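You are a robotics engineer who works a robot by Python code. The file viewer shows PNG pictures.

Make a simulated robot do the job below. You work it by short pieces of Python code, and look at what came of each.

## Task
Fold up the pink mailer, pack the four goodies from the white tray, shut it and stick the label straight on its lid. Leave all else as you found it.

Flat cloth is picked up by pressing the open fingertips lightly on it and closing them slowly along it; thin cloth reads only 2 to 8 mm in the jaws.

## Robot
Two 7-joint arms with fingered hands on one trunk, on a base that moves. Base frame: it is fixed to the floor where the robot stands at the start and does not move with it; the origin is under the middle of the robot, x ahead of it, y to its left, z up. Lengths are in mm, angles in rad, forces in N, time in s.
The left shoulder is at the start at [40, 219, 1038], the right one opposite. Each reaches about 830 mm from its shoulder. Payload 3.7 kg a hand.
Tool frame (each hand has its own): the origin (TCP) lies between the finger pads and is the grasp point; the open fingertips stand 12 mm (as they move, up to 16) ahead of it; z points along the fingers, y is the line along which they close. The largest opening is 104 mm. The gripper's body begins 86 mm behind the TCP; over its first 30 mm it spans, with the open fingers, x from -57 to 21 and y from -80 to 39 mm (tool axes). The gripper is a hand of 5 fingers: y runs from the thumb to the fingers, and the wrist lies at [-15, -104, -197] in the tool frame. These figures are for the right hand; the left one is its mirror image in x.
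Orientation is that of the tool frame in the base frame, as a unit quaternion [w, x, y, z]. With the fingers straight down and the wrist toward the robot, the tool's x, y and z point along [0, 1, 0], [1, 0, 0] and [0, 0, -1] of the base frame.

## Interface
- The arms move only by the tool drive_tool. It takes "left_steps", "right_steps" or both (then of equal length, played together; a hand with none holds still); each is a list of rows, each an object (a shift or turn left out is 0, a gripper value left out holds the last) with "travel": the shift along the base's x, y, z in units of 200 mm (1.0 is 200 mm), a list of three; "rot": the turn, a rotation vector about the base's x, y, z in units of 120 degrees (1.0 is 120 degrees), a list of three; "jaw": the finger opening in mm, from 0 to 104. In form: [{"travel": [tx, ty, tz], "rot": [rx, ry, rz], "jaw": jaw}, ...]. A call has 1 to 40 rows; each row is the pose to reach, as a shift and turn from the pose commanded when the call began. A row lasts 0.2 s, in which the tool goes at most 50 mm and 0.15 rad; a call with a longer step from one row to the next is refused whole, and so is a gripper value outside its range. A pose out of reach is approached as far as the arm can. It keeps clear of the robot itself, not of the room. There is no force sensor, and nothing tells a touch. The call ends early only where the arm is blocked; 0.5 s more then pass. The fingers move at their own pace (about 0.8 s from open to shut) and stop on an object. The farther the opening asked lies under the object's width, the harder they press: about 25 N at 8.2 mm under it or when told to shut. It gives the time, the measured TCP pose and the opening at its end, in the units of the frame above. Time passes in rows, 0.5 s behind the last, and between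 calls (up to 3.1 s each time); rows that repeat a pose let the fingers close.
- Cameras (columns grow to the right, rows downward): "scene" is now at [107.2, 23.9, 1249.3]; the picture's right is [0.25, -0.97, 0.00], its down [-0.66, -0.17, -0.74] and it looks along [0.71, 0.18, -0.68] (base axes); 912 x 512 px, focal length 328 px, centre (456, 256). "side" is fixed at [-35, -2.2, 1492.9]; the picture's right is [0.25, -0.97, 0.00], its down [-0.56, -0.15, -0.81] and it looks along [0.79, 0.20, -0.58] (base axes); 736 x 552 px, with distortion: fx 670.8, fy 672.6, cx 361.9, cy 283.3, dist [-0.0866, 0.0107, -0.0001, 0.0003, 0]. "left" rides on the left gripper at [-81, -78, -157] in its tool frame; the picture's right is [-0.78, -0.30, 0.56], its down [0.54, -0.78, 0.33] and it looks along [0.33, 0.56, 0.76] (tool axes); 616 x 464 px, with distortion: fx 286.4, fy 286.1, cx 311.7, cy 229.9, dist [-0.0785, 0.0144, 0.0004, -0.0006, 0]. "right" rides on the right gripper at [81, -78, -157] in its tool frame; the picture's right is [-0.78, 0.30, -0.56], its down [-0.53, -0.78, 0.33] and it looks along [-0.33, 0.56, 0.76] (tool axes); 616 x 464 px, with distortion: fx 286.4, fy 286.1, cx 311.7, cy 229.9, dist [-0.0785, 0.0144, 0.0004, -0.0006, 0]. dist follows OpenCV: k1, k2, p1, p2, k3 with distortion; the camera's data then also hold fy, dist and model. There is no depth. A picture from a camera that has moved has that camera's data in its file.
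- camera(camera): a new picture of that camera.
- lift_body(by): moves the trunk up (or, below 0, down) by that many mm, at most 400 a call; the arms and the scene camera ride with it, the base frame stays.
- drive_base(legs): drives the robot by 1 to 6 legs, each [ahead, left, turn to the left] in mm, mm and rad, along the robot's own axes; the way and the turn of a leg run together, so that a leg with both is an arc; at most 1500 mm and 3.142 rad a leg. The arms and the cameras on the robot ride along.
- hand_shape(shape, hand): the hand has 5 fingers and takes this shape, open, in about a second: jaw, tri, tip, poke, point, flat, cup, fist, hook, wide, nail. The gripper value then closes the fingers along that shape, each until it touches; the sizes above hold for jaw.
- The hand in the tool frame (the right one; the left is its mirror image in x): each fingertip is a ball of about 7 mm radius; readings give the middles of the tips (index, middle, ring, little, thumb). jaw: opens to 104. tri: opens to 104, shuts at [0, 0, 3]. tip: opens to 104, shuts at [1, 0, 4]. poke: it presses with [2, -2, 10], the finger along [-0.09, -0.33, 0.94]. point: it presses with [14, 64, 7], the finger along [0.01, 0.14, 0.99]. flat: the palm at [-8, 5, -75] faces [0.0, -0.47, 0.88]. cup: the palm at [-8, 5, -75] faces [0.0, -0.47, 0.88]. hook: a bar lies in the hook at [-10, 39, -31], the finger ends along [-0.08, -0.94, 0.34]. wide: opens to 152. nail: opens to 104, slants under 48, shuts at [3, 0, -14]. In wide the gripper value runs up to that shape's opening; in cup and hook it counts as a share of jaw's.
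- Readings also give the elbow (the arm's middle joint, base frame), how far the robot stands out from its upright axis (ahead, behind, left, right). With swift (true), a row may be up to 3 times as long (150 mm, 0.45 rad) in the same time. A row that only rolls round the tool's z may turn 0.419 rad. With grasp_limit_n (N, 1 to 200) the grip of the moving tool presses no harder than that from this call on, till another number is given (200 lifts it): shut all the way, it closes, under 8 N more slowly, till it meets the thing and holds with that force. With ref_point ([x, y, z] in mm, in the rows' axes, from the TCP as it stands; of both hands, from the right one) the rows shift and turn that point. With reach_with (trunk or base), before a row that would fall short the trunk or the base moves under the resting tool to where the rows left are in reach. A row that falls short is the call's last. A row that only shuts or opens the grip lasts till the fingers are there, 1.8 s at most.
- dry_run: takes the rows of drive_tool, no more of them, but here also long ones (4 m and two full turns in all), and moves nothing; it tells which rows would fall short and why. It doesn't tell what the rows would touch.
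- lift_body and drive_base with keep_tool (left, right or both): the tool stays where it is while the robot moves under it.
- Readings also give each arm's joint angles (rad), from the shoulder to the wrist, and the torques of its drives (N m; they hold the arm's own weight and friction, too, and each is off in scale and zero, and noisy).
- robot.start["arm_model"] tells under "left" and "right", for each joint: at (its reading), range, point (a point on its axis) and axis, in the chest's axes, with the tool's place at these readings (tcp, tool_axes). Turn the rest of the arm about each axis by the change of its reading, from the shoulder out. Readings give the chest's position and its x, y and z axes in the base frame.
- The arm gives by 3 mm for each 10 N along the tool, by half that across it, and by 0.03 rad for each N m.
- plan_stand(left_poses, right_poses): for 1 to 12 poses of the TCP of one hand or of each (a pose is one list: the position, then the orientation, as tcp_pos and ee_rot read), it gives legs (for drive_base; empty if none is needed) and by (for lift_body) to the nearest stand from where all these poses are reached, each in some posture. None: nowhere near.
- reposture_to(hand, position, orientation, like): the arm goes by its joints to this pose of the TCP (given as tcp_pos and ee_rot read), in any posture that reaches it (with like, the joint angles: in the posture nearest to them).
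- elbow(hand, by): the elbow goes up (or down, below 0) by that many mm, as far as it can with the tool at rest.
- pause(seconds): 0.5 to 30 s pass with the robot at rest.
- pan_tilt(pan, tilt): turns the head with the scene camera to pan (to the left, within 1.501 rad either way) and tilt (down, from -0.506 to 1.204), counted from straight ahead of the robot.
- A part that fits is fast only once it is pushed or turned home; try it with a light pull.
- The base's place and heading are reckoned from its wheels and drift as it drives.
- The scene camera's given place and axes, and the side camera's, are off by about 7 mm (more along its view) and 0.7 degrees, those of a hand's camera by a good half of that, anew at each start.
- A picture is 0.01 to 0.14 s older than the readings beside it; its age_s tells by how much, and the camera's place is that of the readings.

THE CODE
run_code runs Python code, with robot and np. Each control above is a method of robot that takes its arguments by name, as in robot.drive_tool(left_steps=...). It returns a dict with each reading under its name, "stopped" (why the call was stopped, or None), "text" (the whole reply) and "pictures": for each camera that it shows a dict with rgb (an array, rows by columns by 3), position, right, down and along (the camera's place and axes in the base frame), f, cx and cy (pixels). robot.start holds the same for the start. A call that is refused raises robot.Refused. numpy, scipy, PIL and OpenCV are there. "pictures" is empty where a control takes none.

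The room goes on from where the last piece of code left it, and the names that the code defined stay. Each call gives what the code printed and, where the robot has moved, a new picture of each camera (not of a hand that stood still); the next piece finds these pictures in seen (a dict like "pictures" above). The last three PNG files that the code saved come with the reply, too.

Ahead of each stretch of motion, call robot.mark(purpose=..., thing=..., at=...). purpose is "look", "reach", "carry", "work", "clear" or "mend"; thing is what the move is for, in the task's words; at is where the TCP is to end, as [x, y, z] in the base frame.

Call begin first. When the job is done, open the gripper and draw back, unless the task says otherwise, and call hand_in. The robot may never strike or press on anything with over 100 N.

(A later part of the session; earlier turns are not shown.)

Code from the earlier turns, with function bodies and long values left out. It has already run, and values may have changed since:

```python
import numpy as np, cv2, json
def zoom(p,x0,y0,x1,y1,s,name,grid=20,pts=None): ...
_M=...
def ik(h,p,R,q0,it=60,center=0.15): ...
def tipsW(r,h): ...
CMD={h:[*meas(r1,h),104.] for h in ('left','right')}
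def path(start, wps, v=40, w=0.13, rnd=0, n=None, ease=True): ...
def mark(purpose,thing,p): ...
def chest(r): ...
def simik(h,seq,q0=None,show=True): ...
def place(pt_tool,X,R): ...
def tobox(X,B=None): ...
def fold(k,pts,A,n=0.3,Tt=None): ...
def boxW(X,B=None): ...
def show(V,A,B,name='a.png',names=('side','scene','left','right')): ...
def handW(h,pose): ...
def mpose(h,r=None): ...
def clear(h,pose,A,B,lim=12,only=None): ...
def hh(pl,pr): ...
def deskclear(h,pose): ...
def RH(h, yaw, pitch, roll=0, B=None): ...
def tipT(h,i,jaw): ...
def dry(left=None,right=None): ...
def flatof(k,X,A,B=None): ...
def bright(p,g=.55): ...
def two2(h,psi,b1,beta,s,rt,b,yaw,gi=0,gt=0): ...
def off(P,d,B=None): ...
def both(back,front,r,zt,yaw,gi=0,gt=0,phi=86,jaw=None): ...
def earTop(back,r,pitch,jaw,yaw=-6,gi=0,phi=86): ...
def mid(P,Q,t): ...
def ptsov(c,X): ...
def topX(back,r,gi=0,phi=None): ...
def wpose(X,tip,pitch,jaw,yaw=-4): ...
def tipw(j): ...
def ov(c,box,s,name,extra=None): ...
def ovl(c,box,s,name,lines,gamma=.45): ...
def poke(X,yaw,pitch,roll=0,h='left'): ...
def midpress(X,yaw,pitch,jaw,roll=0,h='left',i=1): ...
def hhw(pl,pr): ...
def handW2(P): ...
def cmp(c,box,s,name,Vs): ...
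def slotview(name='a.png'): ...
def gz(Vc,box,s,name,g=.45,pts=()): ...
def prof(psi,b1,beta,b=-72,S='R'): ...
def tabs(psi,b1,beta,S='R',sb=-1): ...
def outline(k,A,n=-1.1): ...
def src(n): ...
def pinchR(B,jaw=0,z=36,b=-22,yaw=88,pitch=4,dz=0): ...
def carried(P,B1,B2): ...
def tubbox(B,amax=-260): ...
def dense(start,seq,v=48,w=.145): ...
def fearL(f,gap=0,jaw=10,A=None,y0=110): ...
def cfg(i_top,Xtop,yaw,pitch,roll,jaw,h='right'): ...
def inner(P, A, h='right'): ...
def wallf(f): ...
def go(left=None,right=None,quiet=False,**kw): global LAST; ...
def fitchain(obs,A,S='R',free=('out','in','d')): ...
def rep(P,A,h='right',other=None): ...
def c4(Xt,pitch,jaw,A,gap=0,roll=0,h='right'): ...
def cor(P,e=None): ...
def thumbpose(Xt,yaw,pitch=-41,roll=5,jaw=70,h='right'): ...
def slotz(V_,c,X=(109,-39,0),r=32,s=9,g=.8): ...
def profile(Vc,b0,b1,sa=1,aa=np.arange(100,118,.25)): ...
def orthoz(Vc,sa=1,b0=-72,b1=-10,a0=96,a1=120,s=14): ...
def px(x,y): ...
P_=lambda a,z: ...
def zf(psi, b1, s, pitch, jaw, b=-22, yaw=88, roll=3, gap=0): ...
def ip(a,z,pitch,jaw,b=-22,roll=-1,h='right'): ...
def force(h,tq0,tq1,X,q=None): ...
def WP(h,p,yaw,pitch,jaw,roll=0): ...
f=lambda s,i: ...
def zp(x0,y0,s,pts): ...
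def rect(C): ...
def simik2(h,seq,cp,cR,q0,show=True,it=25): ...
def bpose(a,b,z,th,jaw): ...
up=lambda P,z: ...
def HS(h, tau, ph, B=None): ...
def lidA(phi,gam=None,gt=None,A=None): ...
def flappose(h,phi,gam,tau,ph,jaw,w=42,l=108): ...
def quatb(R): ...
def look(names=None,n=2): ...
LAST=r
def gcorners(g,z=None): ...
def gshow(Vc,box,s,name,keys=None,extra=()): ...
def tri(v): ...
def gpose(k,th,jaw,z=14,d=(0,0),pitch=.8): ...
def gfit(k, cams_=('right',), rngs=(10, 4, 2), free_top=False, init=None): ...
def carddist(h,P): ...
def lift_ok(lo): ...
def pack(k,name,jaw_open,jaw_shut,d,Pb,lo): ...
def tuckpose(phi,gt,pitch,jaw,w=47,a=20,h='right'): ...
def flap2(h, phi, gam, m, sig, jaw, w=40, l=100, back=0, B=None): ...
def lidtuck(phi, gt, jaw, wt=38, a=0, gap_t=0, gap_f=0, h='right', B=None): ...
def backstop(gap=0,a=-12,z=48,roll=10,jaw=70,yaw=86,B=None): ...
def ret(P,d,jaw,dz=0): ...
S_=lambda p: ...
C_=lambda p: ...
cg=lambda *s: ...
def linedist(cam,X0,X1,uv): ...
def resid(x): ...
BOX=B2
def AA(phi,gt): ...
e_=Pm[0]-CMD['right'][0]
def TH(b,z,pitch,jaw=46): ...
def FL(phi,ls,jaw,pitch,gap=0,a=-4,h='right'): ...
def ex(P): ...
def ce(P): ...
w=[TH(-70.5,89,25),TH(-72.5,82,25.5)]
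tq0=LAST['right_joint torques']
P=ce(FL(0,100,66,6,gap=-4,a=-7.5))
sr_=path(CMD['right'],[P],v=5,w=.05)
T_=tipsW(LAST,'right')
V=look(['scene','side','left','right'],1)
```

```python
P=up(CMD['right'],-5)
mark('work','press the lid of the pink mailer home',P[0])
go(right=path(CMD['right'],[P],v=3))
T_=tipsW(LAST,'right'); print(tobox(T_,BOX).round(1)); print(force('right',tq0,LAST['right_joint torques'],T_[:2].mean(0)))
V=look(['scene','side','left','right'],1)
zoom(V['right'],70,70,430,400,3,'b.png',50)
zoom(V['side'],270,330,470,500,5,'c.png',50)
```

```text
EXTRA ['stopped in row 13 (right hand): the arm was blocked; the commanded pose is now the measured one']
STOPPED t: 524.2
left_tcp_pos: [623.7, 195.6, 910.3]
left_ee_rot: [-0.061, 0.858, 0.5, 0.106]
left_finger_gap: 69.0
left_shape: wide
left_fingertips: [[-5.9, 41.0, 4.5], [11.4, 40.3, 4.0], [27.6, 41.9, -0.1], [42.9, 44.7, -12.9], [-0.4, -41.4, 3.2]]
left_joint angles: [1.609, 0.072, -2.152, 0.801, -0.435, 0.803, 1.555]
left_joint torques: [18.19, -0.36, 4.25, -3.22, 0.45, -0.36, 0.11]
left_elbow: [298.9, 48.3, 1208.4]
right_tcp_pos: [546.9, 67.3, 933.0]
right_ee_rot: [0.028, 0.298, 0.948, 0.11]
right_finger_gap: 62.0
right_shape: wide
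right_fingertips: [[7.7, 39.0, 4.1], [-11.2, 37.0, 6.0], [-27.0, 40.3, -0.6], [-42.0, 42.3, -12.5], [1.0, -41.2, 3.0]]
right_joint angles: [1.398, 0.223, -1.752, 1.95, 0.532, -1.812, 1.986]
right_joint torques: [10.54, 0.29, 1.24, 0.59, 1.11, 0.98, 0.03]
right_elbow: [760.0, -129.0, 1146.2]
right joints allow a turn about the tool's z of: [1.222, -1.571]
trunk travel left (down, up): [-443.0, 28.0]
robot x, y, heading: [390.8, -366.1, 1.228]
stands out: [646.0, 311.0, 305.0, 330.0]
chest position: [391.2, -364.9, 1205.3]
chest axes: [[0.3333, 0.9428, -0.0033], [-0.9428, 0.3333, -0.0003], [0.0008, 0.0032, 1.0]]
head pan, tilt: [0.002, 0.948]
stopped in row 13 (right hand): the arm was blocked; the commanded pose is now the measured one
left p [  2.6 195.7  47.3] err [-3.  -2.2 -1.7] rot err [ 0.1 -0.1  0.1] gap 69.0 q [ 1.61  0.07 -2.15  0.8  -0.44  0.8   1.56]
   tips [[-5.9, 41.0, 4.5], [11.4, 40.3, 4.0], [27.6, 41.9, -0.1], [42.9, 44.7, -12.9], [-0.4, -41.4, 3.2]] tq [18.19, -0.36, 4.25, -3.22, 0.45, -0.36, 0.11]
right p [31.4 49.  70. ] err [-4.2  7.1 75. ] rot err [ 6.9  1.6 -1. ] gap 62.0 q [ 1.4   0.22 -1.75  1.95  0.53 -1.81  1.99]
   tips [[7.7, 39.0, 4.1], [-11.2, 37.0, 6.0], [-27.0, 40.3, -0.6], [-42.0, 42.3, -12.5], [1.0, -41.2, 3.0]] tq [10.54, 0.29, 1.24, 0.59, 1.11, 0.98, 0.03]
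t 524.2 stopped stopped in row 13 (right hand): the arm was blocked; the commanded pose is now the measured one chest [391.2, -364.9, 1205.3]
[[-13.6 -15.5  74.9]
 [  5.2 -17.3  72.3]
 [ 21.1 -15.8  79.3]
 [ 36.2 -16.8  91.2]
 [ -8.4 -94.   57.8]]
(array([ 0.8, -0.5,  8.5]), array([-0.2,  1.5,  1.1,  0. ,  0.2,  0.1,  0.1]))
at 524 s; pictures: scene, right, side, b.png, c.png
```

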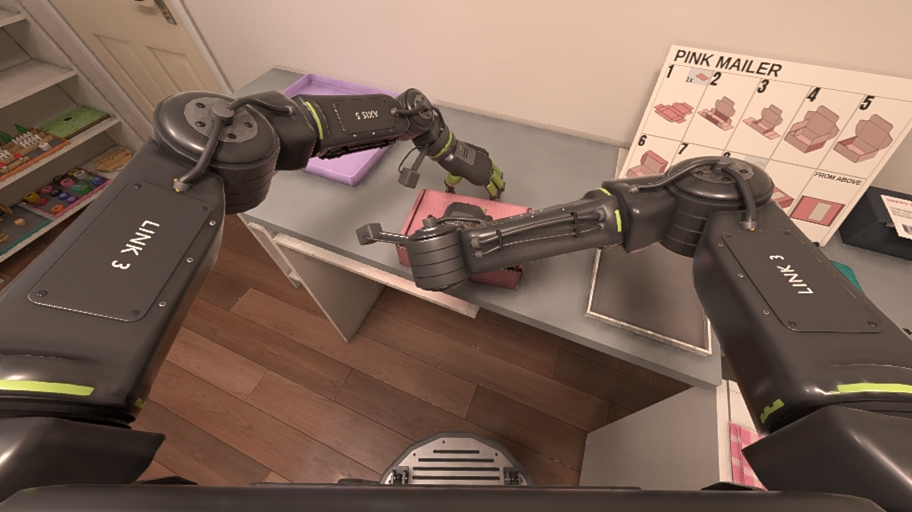

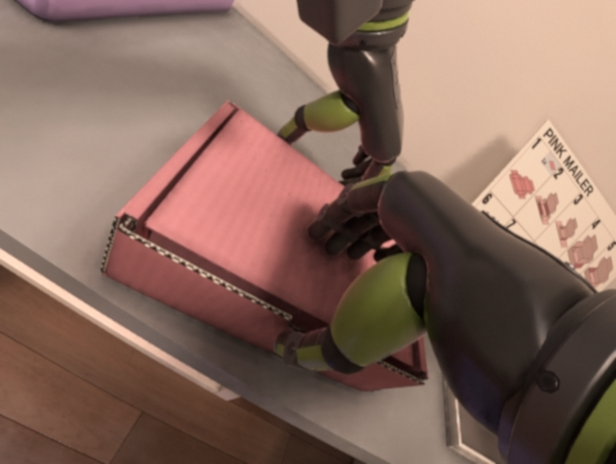

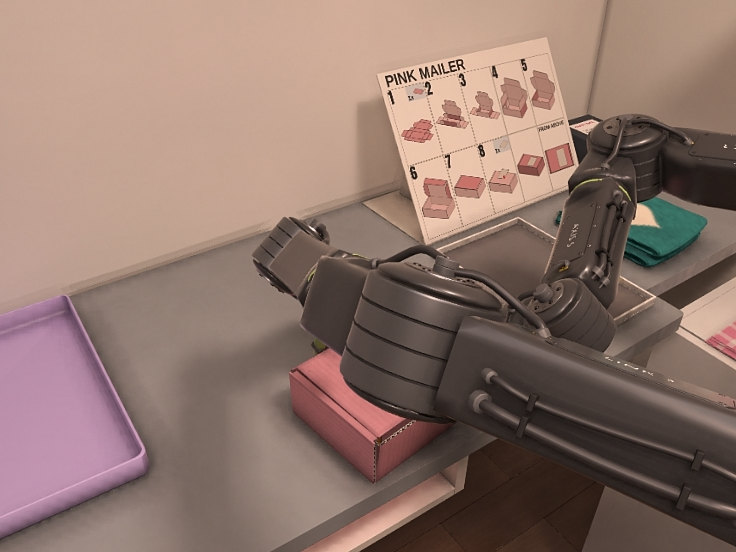

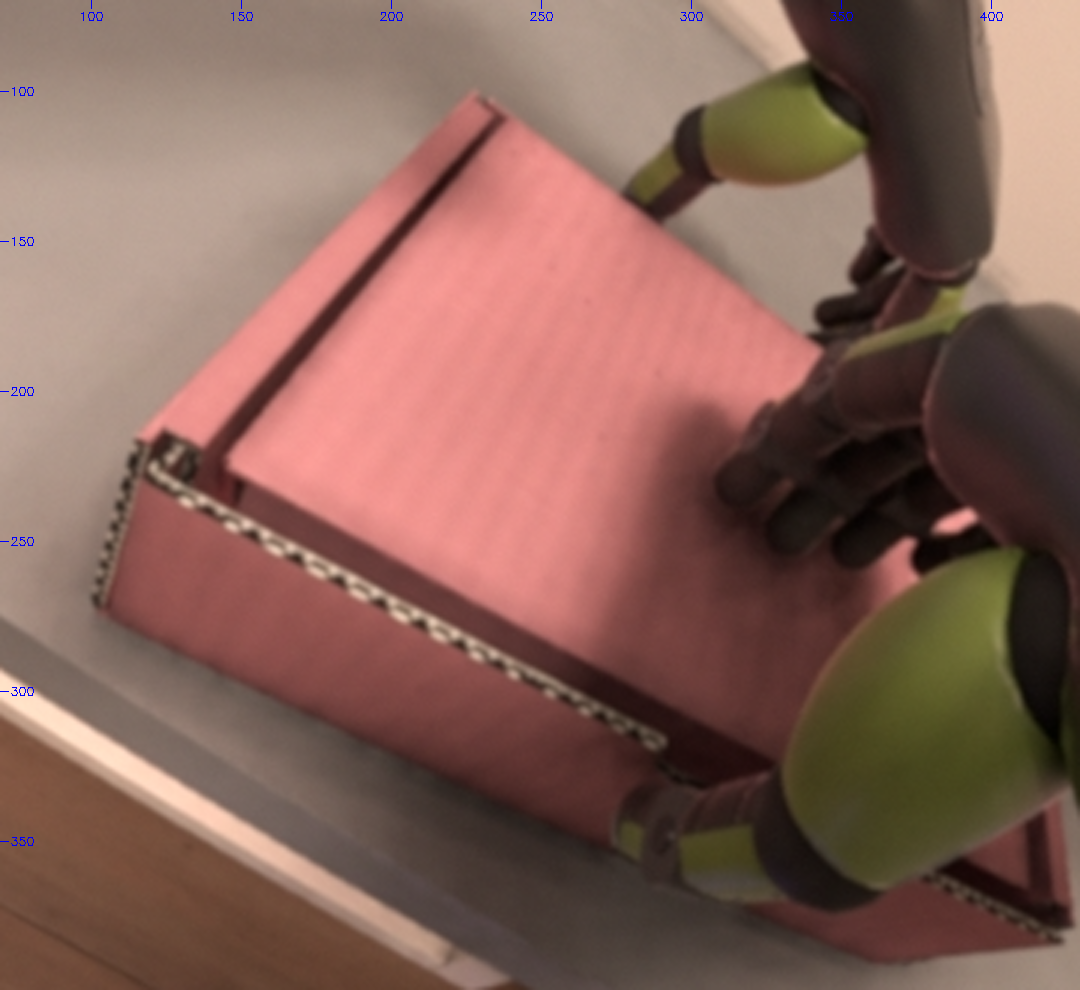

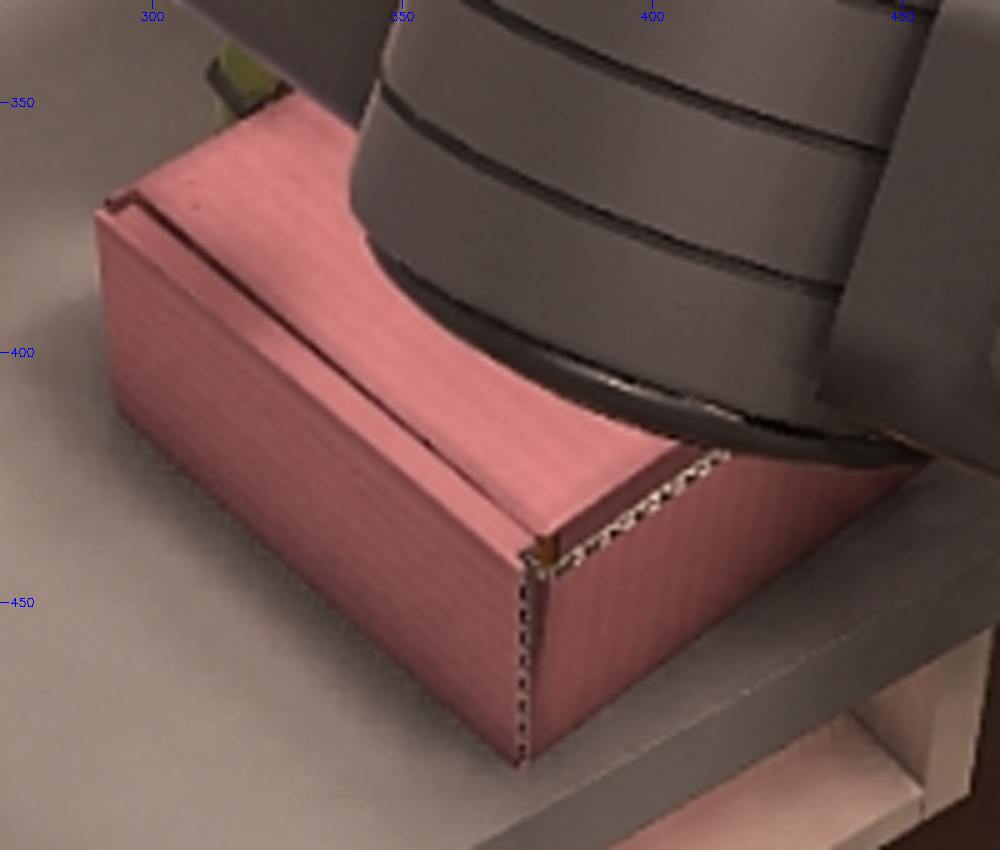

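```python
print(mpose('right'),CMD['right'])
show(V,AA(0,85),BOX,'a.png')
```

```text
(array([31.39341525, 48.96117537, 70.        ]), array([[-0.99207952, -0.11900535, -0.04019902],
       [-0.12499122,  0.96702679,  0.22189271],
       [ 0.01246711,  0.22515974, -0.9742421 ]]), 62.0) [array([35.55133297, 41.84622789, -5.        ]), array([[-9.90020083e-01, -1.40154338e-01, -1.47308146e-02],
       [-1.40926348e-01,  9.84596649e-01,  1.03485278e-01],
       [-1.20208229e-18,  1.04528463e-01, -9.94521895e-01]]), 66]
at 524 s; pictures: a.png
```

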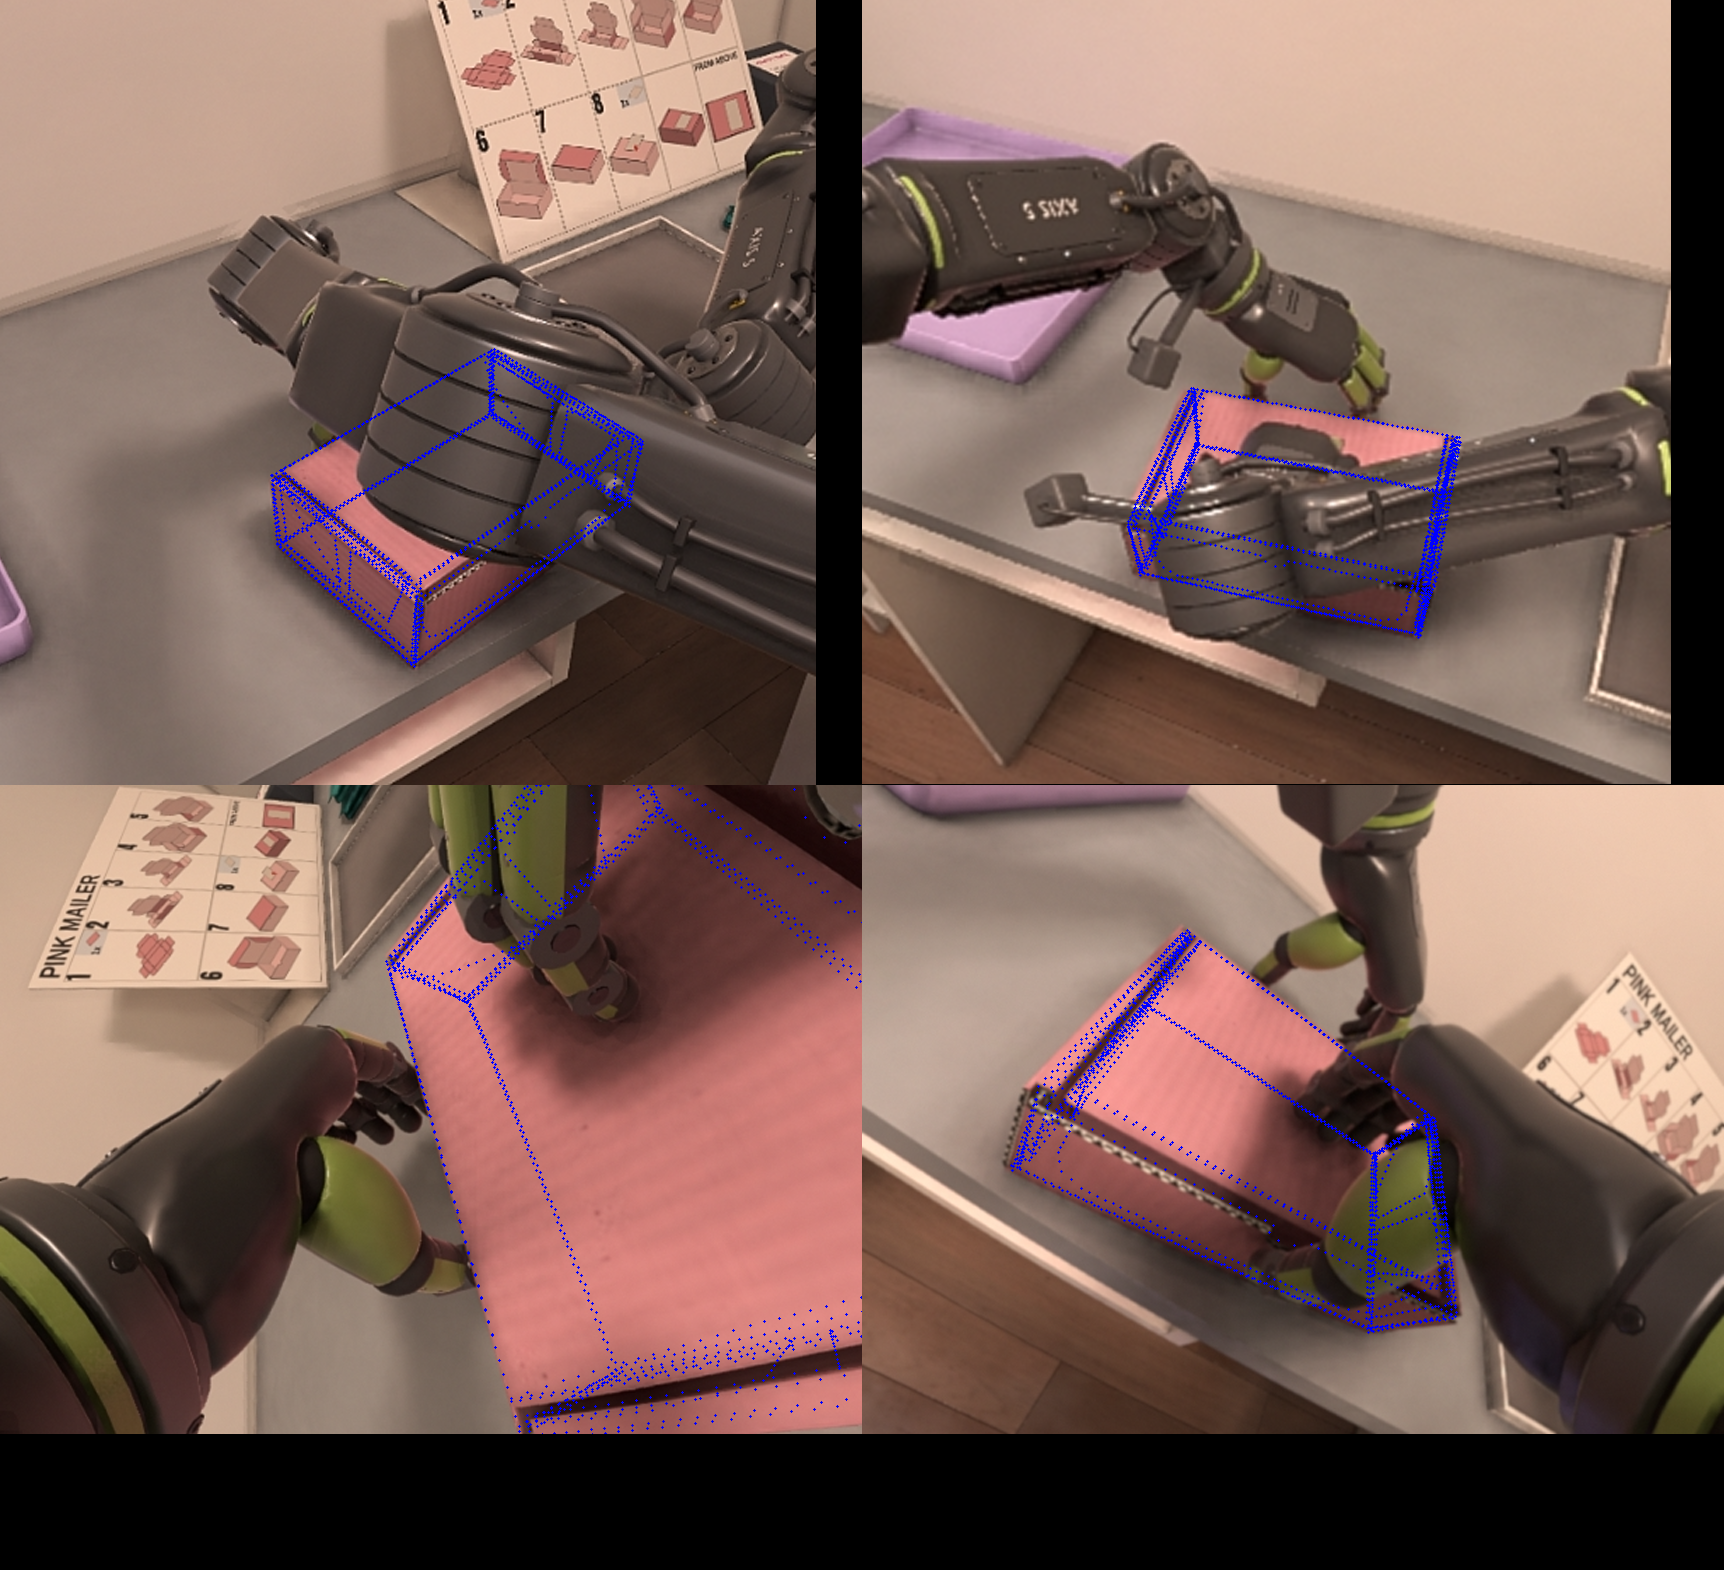

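```python
CMD['right']=[mpose('right')[0],mpose('right')[1],66]
CMD['left']=[mpose('left')[0],mpose('left')[1],70]
ANG=AA(-0.5,85)
def gos(left=None,right=None,maxpen=7,**kw):
    # guarded go: refuses rows that sink into the box or the desk
    for hn,sq in (('left',left),('right',right)):
        if not sq: continue
        worst=99
        for P in sq:
            c=clear(hn,P,ANG,BOX,99); m=min([v[0] for v in c.values()]+[99]); worst=min(worst,m,deskclear(hn,P)[0])
            q=tobox(P[0],BOX).ravel()
            assert not(abs(q[0])<116 and abs(q[1])<76 and q[2]<60),('TCP inside the box',hn,q)
        print(hn,'rows',len(sq),'least clearance',worst,'end',np.round(sq[-1][0],1))
        assert worst>-maxpen,('too deep',hn,worst)
    return go(left=left,right=right,**kw)
P=(CMD['right'][0]+np.array([3,-6,55]),RH('right',0,12,0,BOX),70)
mark('clear','lid of the pink mailer',P[0])
gos(right=path(CMD['right'],[P],v=18))
V=look(['scene','side','left','right'],1)
zoom(V['right'],70,70,430,400,3,'b.png',50)
zoom(V['side'],270,330,470,500,5,'c.png',50)
```

```text
right rows 5 least clearance 6.9 end [ 34.4  43.  125. ]
left p [  3.6 194.7  49.1] err [ 1.  -1.   1.8] rot err [ 0.1 -0.  -0.1] gap 71.6 q [ 1.61  0.08 -2.15  0.82 -0.44  0.79  1.56]
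   tips [[-6.0, 42.6, 4.3], [11.4, 42.2, 3.9], [27.6, 41.9, -0.1], [42.9, 44.7, -12.9], [-0.2, -42.4, 2.4]] tq [17.91, -0.44, 4.11, -3.38, 0.54, -0.35, 0.06]
right p [ 37.8  42.2 120.7] err [ 3.4 -0.8 -4.3] rot err [-1.8 -0.   0.3] gap 68.7 q [ 1.47  0.25 -1.64  2.02  0.67 -1.86  1.92]
   tips [[6.2, 41.0, 3.9], [-10.8, 41.8, 3.3], [-27.1, 41.9, -0.5], [-42.2, 41.1, -13.3], [-0.9, -43.1, 2.6]] tq [16.78, -1.19, 3.33, 1.02, -1.18, 0.0, 0.0]
t 525.6 stopped None chest [390.9, -364.1, 1207.6]
at 526 s; pictures: scene, right, side, b.png, c.png
```

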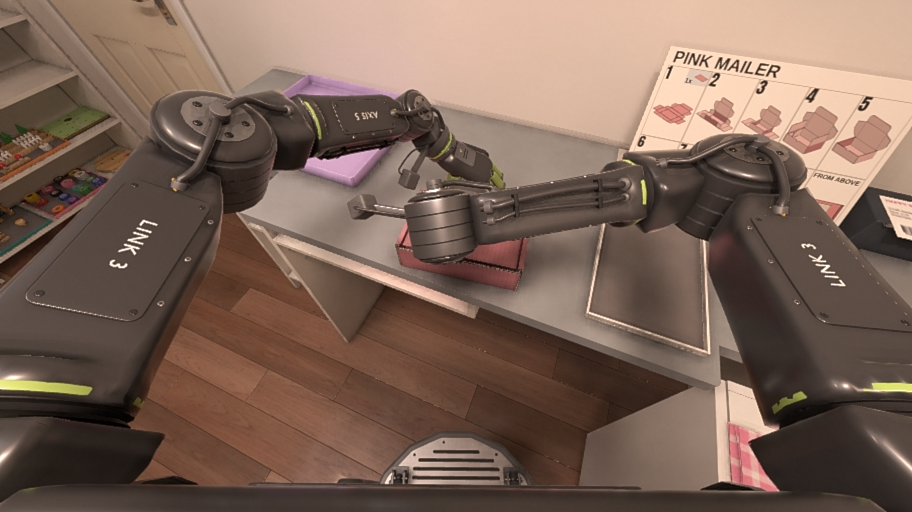

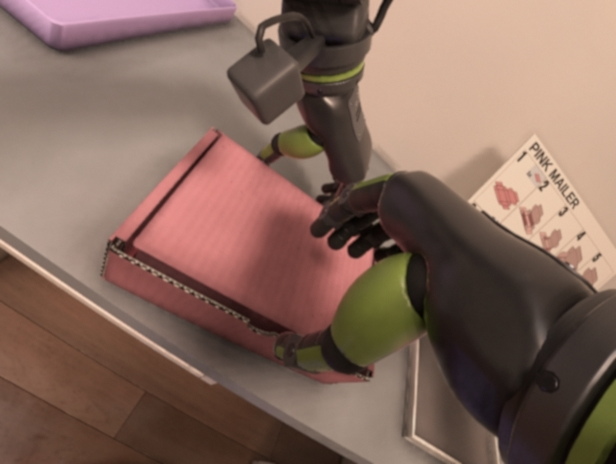

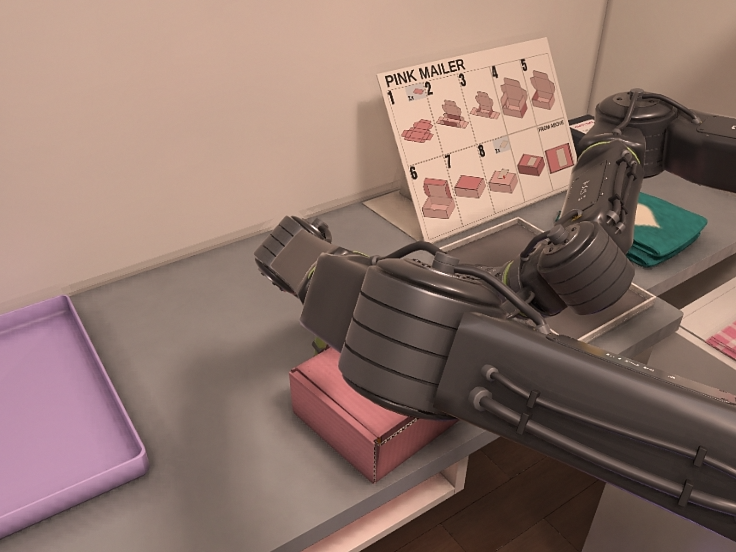

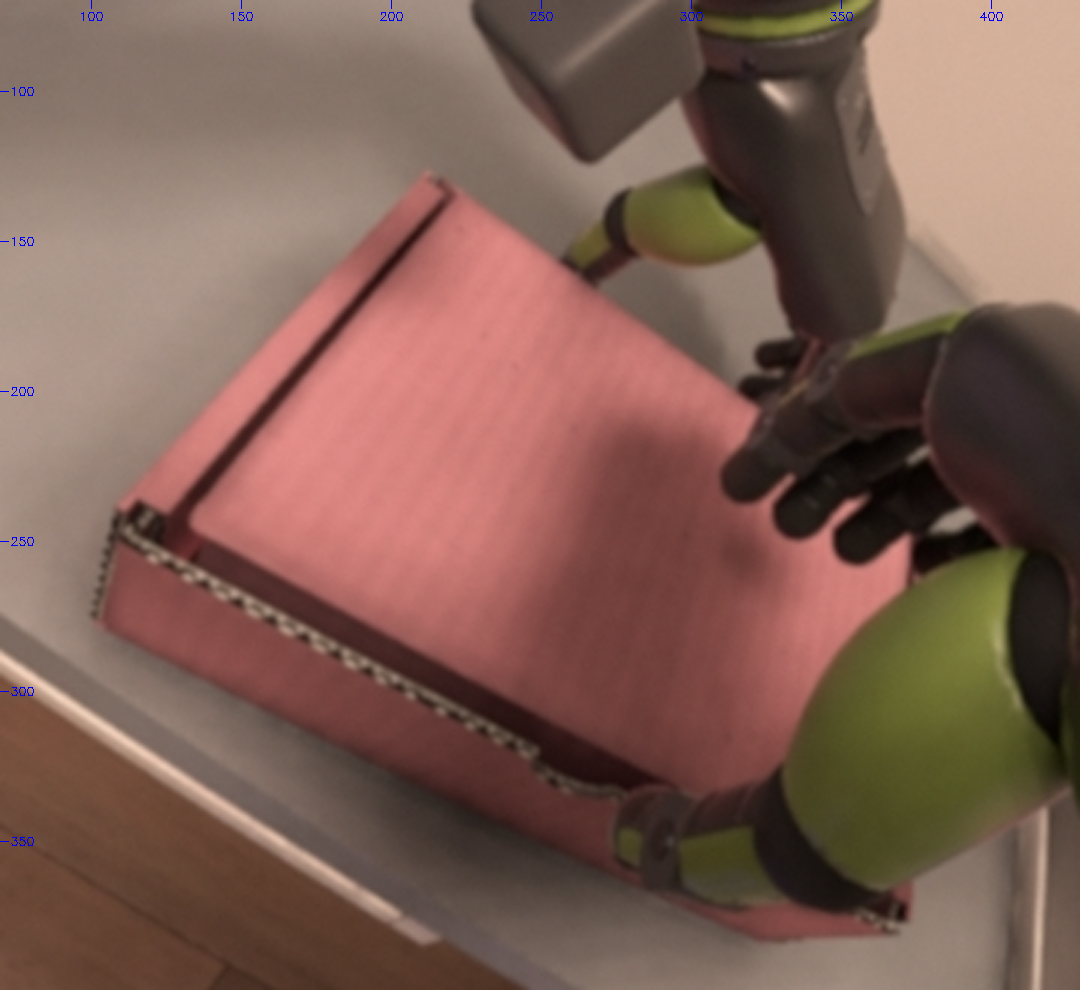

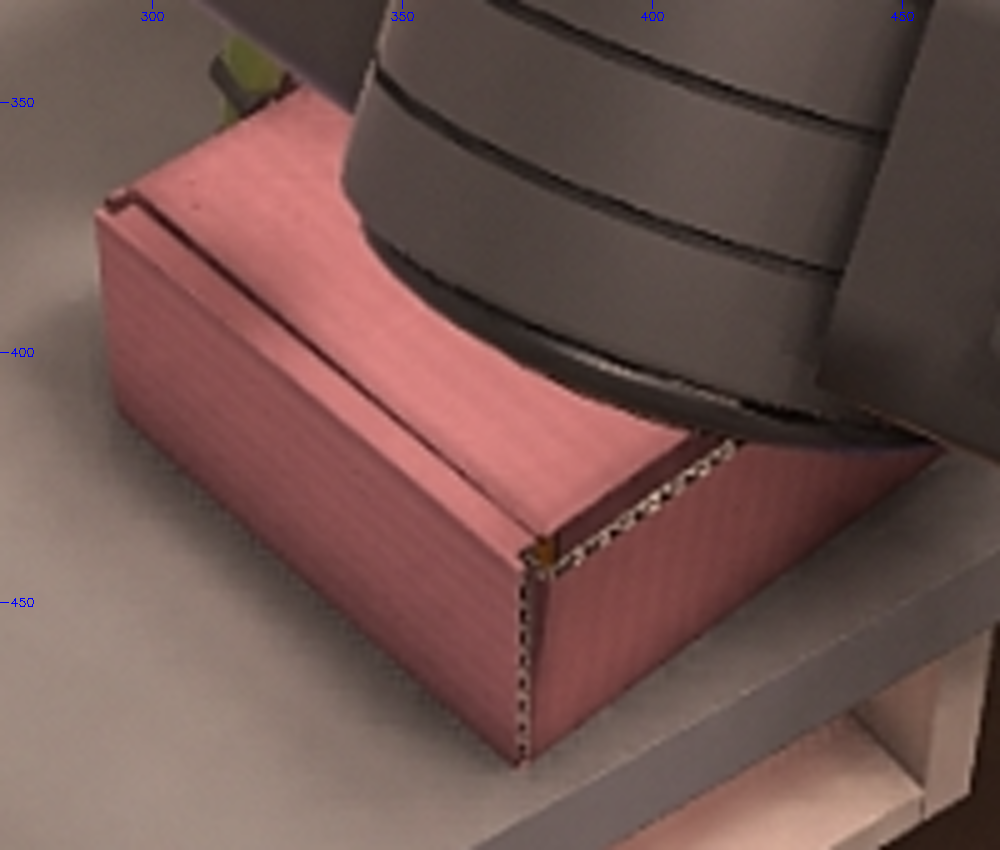

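```python
CMD['right']=[mpose('right')[0]-np.array([2,.5,2]),mpose('right')[1],70]
CMD['left']=[mpose('left')[0]-np.array([-.5,-5,.2]),mpose('left')[1],70]
print(_M['right']['rg'].round(2)); cp,cR=chest(LAST); print(cp,cR.round(3))
zoom(V['scene'],760,130,912,300,6,'a.png',20)
zoom(V['side'],480,90,620,200,8,'b.png',20)
```

```text
[[-1.15  2.97]
 [-0.4   2.57]
 [-2.57  2.57]
 [ 0.03  2.51]
 [-2.86  2.86]
 [-2.01  2.01]
 [-3.    3.  ]]
[ 204.12576605 -376.01587693  344.6       ] [[-0.383 -0.924 -0.001]
 [ 0.924 -0.383  0.003]
 [-0.003  0.     1.   ]]
at 526 s; pictures: a.png, b.png
```

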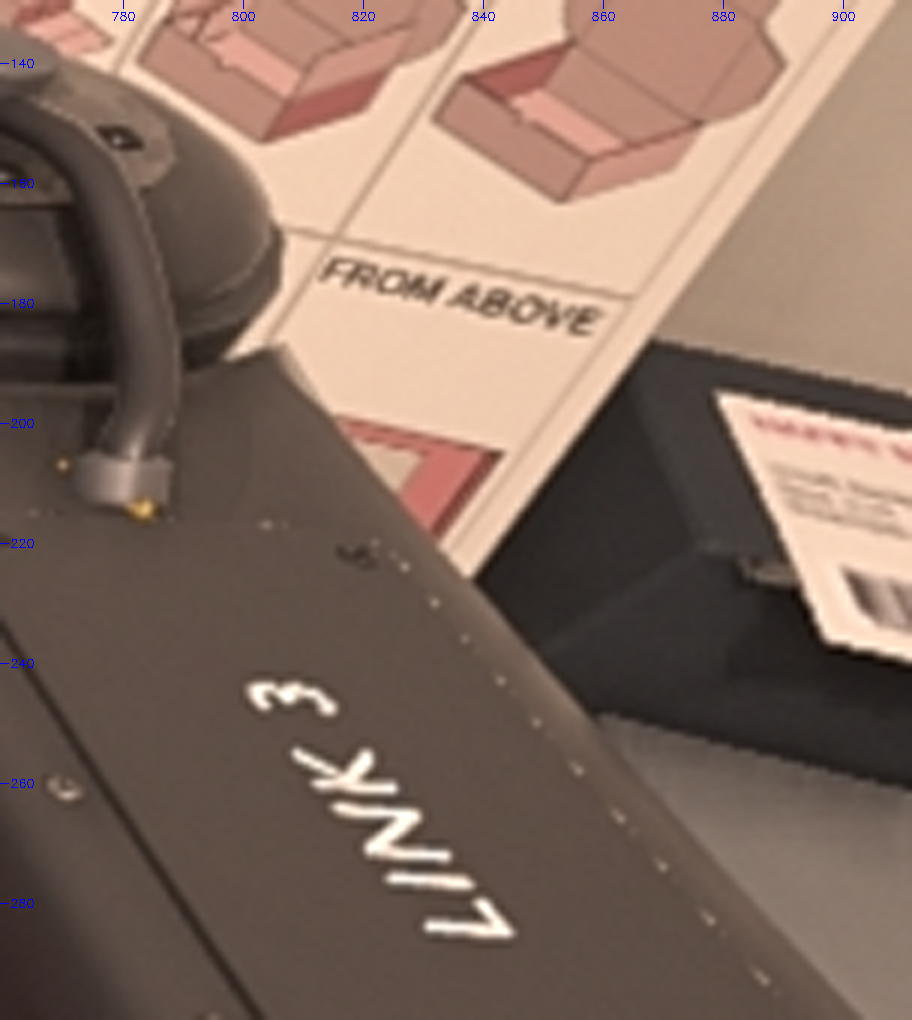

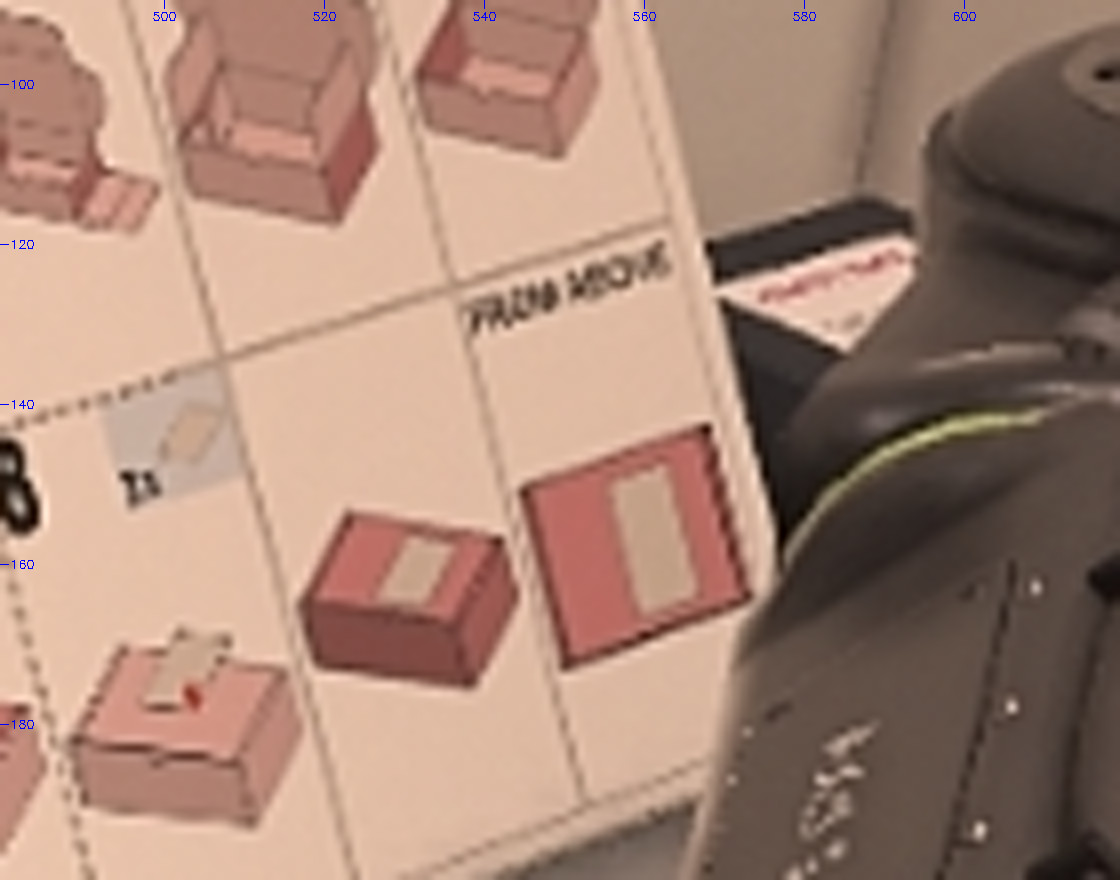

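```python
def chestAt(a,b,hd,z):
    t=np.radians(hd); x=np.array([-np.sin(t),np.cos(t),0]); y=np.array([-np.cos(t),-np.sin(t),0]); return np.array([a,b,z],float),np.c_[x,y,[0,0,1]]
rng_=np.random.default_rng(0)
def sols(h,P,cp,cR,n=14,q0=None):
    out=[]; lo,hi=_M[h]['rg'].T
    for k in range(n):
        q=np.array(q0) if (k==0 and q0 is not None) else lo+(hi-lo)*rng_.uniform(.15,.85,7)
        q,e1,e2,m,pts=ik(h,cR.T@(P[0]-cp),cR.T@P[1],q,it=60,center=.15)
        if e1<1 and e2<.01:
            if not any(np.abs(q-o[1]).max()<.5 for o in out): out.append((m,q,pts@cR.T+cp))
    return sorted(out,key=lambda o:-o[0])
qR=LAST['right_joint angles']
for hd in (22.5,0,-20):
  for z in (344,244):
    cp,cR=chestAt(204,-376,hd,z)
    for yaw in (-25,-10,0):
        S=sols('right',WP('right',(800,386,78),yaw,55,30),cp,cR,8,qR)
        print(hd,z,yaw,[(round(m,2),q.round(1).tolist(),p[3].round(0).tolist()) for m,q,p in S[:2]])
```

```text
22.5 344 -25 [(np.float64(0.58), [0.8, 0.6, 1.4, 0.6, 1.3, -0.5, -2.0], [512.0, -18.0, 169.0]), (np.float64(0.58), [0.6, 0.7, 0.9, 0.6, -1.2, 0.3, 1.1], [538.0, -46.0, 154.0])]
22.5 344 -10 []
22.5 344 0 []
22.5 244 -25 [(np.float64(0.91), [0.7, 0.6, 1.1, 0.9, 0.8, -0.4, -1.2], [508.0, -20.0, 65.0]), (np.float64(0.91), [0.5, 0.8, 0.7, 0.9, 0.7, -0.2, -0.5], [564.0, -65.0, 56.0])]
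22.5 244 -10 [(np.float64(0.68), [0.7, 0.8, 1.1, 0.7, 1.2, -0.7, -1.4], [560.0, -32.0, 91.0]), (np.float64(0.68), [0.3, 1.1, 0.2, 0.7, -0.4, 0.3, 1.3], [639.0, -93.0, 126.0])]
22.5 244 0 [(np.float64(0.11), [0.9, 1.1, 0.7, 0.1, 1.7, -0.8, -1.8], [612.0, -37.0, 170.0]), (np.float64(0.11), [1.1, 1.2, -1.8, 0.1, -2.1, -0.8, -2.0], [614.0, -38.0, 173.0])]
0 344 -25 []
0 344 -10 []
0 344 0 []
0 244 -25 [(np.float64(0.22), [1.3, 0.6, -1.3, 0.3, 1.6, 0.3, -0.2], [594.0, -78.0, 170.0]), (np.float64(0.22), [1.2, 0.6, -0.4, 0.3, 0.5, 0.2, 0.1], [585.0, -77.0, 157.0])]
0 244 -10 []
0 244 0 []
-20 344 -25 []
-20 344 -10 []
-20 344 0 []
-20 244 -25 []
-20 244 -10 []
-20 244 0 []
at 526 s; pictures: none, as the robot has not moved
```

```python
def placeP(yaw,pitch=71,a=20):
    return (boxW((a-5,-39,100),BOX).ravel(),RH('right',yaw,pitch,0,BOX),0)
for st in [(204,-376,22.5),(100,-400,10),(0,-420,0),(-80,-420,0),(0,-450,-15)]:
  for z in (344,244):
    cp,cR=chestAt(*st,z)
    for yaw in (-10,):
        S=sols('right',placeP(yaw),cp,cR,12,qR)
        print(st,z,yaw,[(round(float(m),2),q.round(1).tolist(),p[3].round(0).tolist()) for m,q,p in S[:3]])
```

```text
(204, -376, 22.5) 344 -10 [(0.44, [0.3, 0.0, -1.1, 1.6, -1.6, -1.5, 1.4], [350.0, -172.0, 40.0]), (0.15, [-0.1, -0.3, -0.7, 1.6, 1.0, 1.0, -1.6], [312.0, -299.0, 40.0])]
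(204, -376, 22.5) 244 -10 [(0.35, [0.5, 0.1, -1.2, 1.9, -1.4, -1.7, 1.1], [332.0, -109.0, -31.0]), (0.35, [0.3, -0.1, -1.0, 1.9, 1.5, 1.4, -2.0], [324.0, -179.0, -56.0])]
(100, -400, 10) 344 -10 [(0.61, [0.3, 0.2, -1.2, 1.8, -1.5, -1.4, 1.5], [346.0, -211.0, 49.0]), (0.43, [-0.0, 0.0, -0.8, 1.8, 1.3, 1.0, -1.6], [302.0, -312.0, 27.0])]
(100, -400, 10) 244 -10 [(0.47, [0.4, 0.2, -1.1, 2.0, -1.3, -1.4, 1.2], [331.0, -183.0, -40.0]), (0.42, [0.1, 0.0, -0.9, 2.0, 1.6, 1.0, -2.0], [291.0, -272.0, -69.0])]
(0, -420, 0) 344 -10 [(0.64, [0.5, 0.4, -1.3, 1.9, -1.3, -1.3, 1.6], [337.0, -244.0, 82.0]), (0.54, [-0.0, 0.1, -0.7, 1.9, 1.4, 0.7, -1.5], [250.0, -372.0, 28.0]), (0.12, [-0.3, -0.3, -0.3, 1.9, 0.5, 0.3, -0.9], [125.0, -439.0, 47.0])]
(0, -420, 0) 244 -10 [(0.38, [0.3, 0.3, -0.9, 2.1, 1.9, 1.0, -1.9], [289.0, -291.0, -53.0]), (0.38, [0.0, 0.0, -0.6, 2.1, -1.3, -0.7, 1.1], [216.0, -358.0, -73.0]), (0.38, [0.6, 0.4, -1.3, 2.1, -1.1, -1.4, 1.4], [341.0, -208.0, 6.0])]
(-80, -420, 0) 344 -10 [(0.53, [-0.1, 0.4, -0.6, 2.0, -1.6, -0.7, 1.7], [240.0, -383.0, 42.0]), (0.53, [0.5, 0.7, -1.3, 2.0, -1.3, -1.3, 1.8], [328.0, -258.0, 119.0]), (0.23, [-0.3, -0.2, -0.2, 2.0, 0.4, 0.2, -0.6], [83.0, -445.0, 38.0])]
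(-80, -420, 0) 244 -10 [(0.27, [0.5, 0.7, -1.1, 2.2, 2.0, 1.2, -1.7], [328.0, -260.0, 18.0]), (0.27, [-0.0, 0.2, -0.5, 2.2, -1.1, -0.6, 1.1], [197.0, -375.0, -68.0]), (0.27, [0.7, 0.8, -1.3, 2.2, -1.0, -1.4, 1.5], [343.0, -225.0, 55.0])]
(0, -450, -15) 344 -10 [(0.6, [0.7, 0.2, -1.5, 1.6, -1.2, -1.2, 1.8], [316.0, -291.0, 98.0]), (0.42, [0.2, 0.0, -0.9, 1.6, -1.7, -0.7, 1.7], [236.0, -386.0, 38.0]), (0.2, [0.0, -0.2, -0.6, 1.6, 1.0, 0.4, -1.2], [156.0, -429.0, 36.0])]
(0, -450, -15) 244 -10 [(0.62, [0.8, 0.2, -1.4, 1.9, -1.0, -1.3, 1.5], [333.0, -254.0, 37.0]), (0.48, [0.4, 0.1, -1.0, 1.9, 2.0, 0.9, -1.9], [268.0, -331.0, -39.0]), (0.41, [0.3, 0.0, -0.9, 1.9, -1.2, -0.8, 1.2], [241.0, -352.0, -51.0])]
at 526 s; pictures: none, as the robot has not moved
```

```python
def shirtclear(h,P):
    C,Rr,Ct=handW(h,P); d=np.sqrt((np.maximum(0,545-C[:,0])+np.maximum(0,C[:,0]-810))**2+(np.maximum(0,145-C[:,1])+np.maximum(0,C[:,1]-355))**2+np.maximum(0,C[:,2]-42)**2)-Rr; return round(float(d.min()))
w1=[WP('right',(200,70,200),0,22,60),WP('right',(520,170,260),-8,38,50),WP('right',(760,290,225),-10,50,40)]
r1=path(CMD['right'],w1,v=45,w=.13,rnd=2)
o=simik('right',r1)
for i in range(0,len(o),2): print(i,r1[i][0].round(0),o[i][3].round(2),o[i][4][3].round(0),round(o[i][0],1),carddist('right',r1[i]))
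cp,cR=chest(LAST); cp2=cp-[0,0,100]
Pa=(r1[-1][0]-[0,0,100],r1[-1][1],40)
r2=path(Pa,[WP('right',(795,386,78),-10,52,30)],v=15)
o2=simik2('right',r2,cp2,cR,o[-1][3])
for i in range(0,len(o2),2): print(i,r2[i][0].round(0),o2[i][3].round(2),o2[i][4][3].round(0),round(o2[i][0],1),shirtclear('right',r2[i]))
dry(right=r1)
```

```text
right max err 60.5 0.171 min margin 0.02 at row 4 [ 1.88  0.71 -1.91  2.49  0.74 -1.89  2.11] end [ 2.03  1.94 -2.04  1.46 -0.23 -0.13  1.65]
0 [ 55.  45. 128.] [ 1.53  0.28 -1.69  2.07  0.71 -1.86  1.98] [338.  58. 330.] 0.0 999
2 [133.  59. 166.] [ 1.73  0.46 -1.8   2.31  0.78 -1.9   2.11] [397.  60. 385.] 0.0 999
4 [214.  78. 196.] [ 1.88  0.71 -1.91  2.49  0.74 -1.89  2.11] [478.  43. 415.] 3.8 999
6 [296. 101. 217.] [ 1.93  1.09 -1.94  2.49  0.56 -1.83  1.89] [586.  -8. 394.] 46.5 314
8 [379. 126. 234.] [ 1.84  1.54 -1.82  2.49  0.41 -1.59  1.57] [ 673. -106.  348.] 60.5 301
10 [461. 154. 245.] [ 1.73  1.85 -1.69  2.49  0.35 -1.24  1.4 ] [ 705. -198.  331.] 22.5 285
12 [543. 186. 250.] [ 1.65  2.02 -1.66  2.35  0.29 -0.9   1.35] [ 710. -252.  334.] 0.0 263
14 [623. 222. 245.] [ 1.63  2.05 -1.7   2.09  0.16 -0.6   1.41] [ 710. -263.  334.] 0.0 231
16 [701. 261. 234.] [ 1.75  2.   -1.83  1.76 -0.04 -0.33  1.55] [ 709. -245.  319.] 0.0 193
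18 [760. 290. 225.] [ 2.03  1.94 -2.04  1.46 -0.23 -0.13  1.65] [ 704. -218.  293.] 0.0 327
right max err 132.9 0.251 min margin 0.02 at row 4 [ 2.72  1.89 -2.55  1.13 -0.36  0.02  1.63] end [ 2.95  1.89 -2.55  0.86  0.1   0.16  1.1 ] elbow [ 675. -139.  155.]
0 [762. 296. 122.] [ 2.08  1.93 -2.09  1.43 -0.25 -0.12  1.66] [ 703. -212.  189.] 0.0 50
2 [771. 320. 110.] [ 2.36  1.89 -2.32  1.29 -0.33 -0.06  1.68] [ 695. -186.  173.] 0.0 40
4 [780. 344.  99.] [ 2.72  1.89 -2.55  1.13 -0.36  0.02  1.63] [ 683. -159.  157.] 21.5 28
6 [788. 368.  87.] [ 2.95  1.91 -2.55  0.98 -0.32  0.1   1.49] [ 673. -142.  147.] 93.1 17
8 [795. 386.  78.] [ 2.95  1.89 -2.55  0.86  0.1   0.16  1.1 ] [ 675. -139.  155.] 132.9 8
19 rows: right hand would fall short: row 6, 7, 8, 9, 10, 11, 12, 13, 14, 15, 16, 17, 18, 19 (row 6: joint 4 at its end (1 is at the shoulder); short by 34.0 mm and 0.035 rad; another posture of the arm reaches the last pose; with reach_with the robot looks for a place from which the rows are in reach)
at 526 s; pictures: scene, side
```

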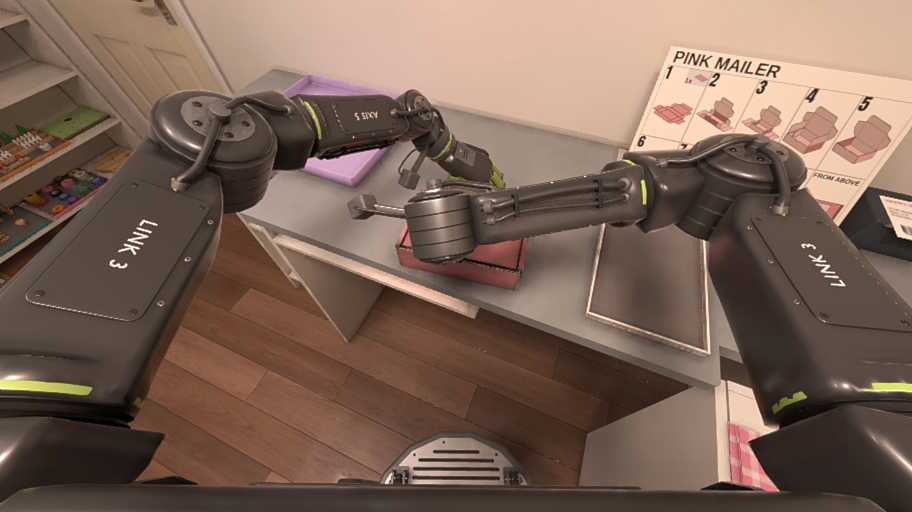

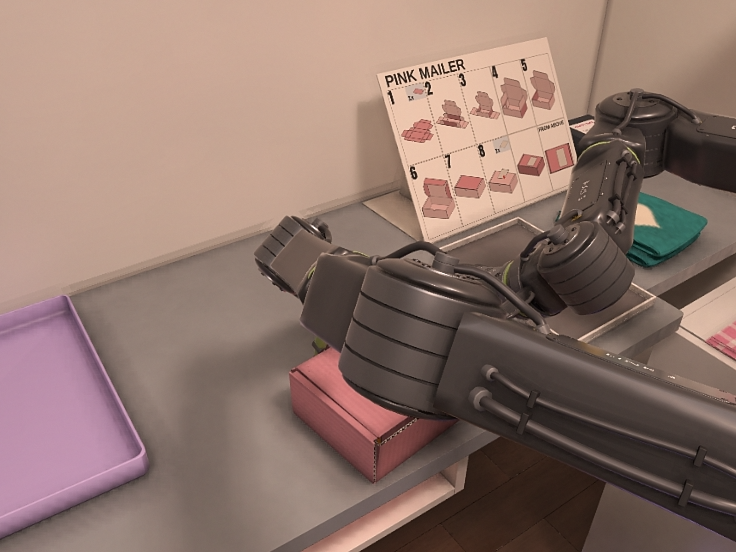

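```python
def test(w1,yaw=-10,pitch=52,dz=100,pr=True):
    r1=path(CMD['right'],w1,v=45,w=.13,rnd=2)
    r2=path(r1[-1],[WP('right',(795,386,78+dz),yaw,pitch,30)],v=30)
    o=simik('right',r1+r2)
    if pr:
        for i in range(0,len(o),3): print(i,(r1+r2)[i][0].round(0),o[i][3].round(2),o[i][4][3].round(0),round(o[i][0],1),carddist('right',(r1+r2)[i]))
    dry(right=r1+r2); return r1
w1=[WP('right',(170,130,170),0,15,60),WP('right',(420,280,190),-8,22,50),WP('right',(660,300,200),-10,35,45),WP('right',(775,310,215),-10,50,40)]
r1=test(w1)
print(hh(mpose('left'),r1[2]),hh(mpose('left'),r1[4]))
```

```text
right max err 120.7 0.200 min margin 0.02 at row 21 [ 2.79  1.89 -2.55  1.09 -0.59  0.05  1.83] end [ 2.95  1.91 -2.55  0.85 -0.17  0.16  1.31]
0 [ 53.  53. 125.] [ 1.53  0.29 -1.68  2.04  0.71 -1.83  1.95] [341.  58. 328.] 0.0 999
3 [156. 120. 160.] [ 1.69  0.64 -1.77  2.2   0.73 -1.74  1.91] [451.  56. 371.] 0.0 999
6 [265. 187. 178.] [ 1.69  1.02 -1.75  2.22  0.62 -1.57  1.69] [563.  13. 363.] 0.0 215
9 [377. 248. 186.] [ 1.59  1.33 -1.64  2.12  0.54 -1.31  1.46] [636. -51. 345.] 0.0 169
12 [499. 285. 193.] [ 1.47  1.58 -1.54  1.97  0.49 -0.98  1.32] [ 679. -117.  343.] 0.0 143
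15 [627. 297. 199.] [ 1.37  1.77 -1.53  1.77  0.37 -0.57  1.35] [ 700. -174.  354.] 0.0 139
18 [754. 308. 212.] [ 1.88  1.85 -2.01  1.41 -0.39 -0.16  1.92] [ 704. -196.  315.] 0.0 307
21 [785. 348. 196.] [ 2.79  1.89 -2.55  1.09 -0.59  0.05  1.83] [ 680. -153.  254.] 39.9 262
24 rows: every row is in reach
73.70708472997032 136.65635060577358
at 526 s; pictures: scene, side
```

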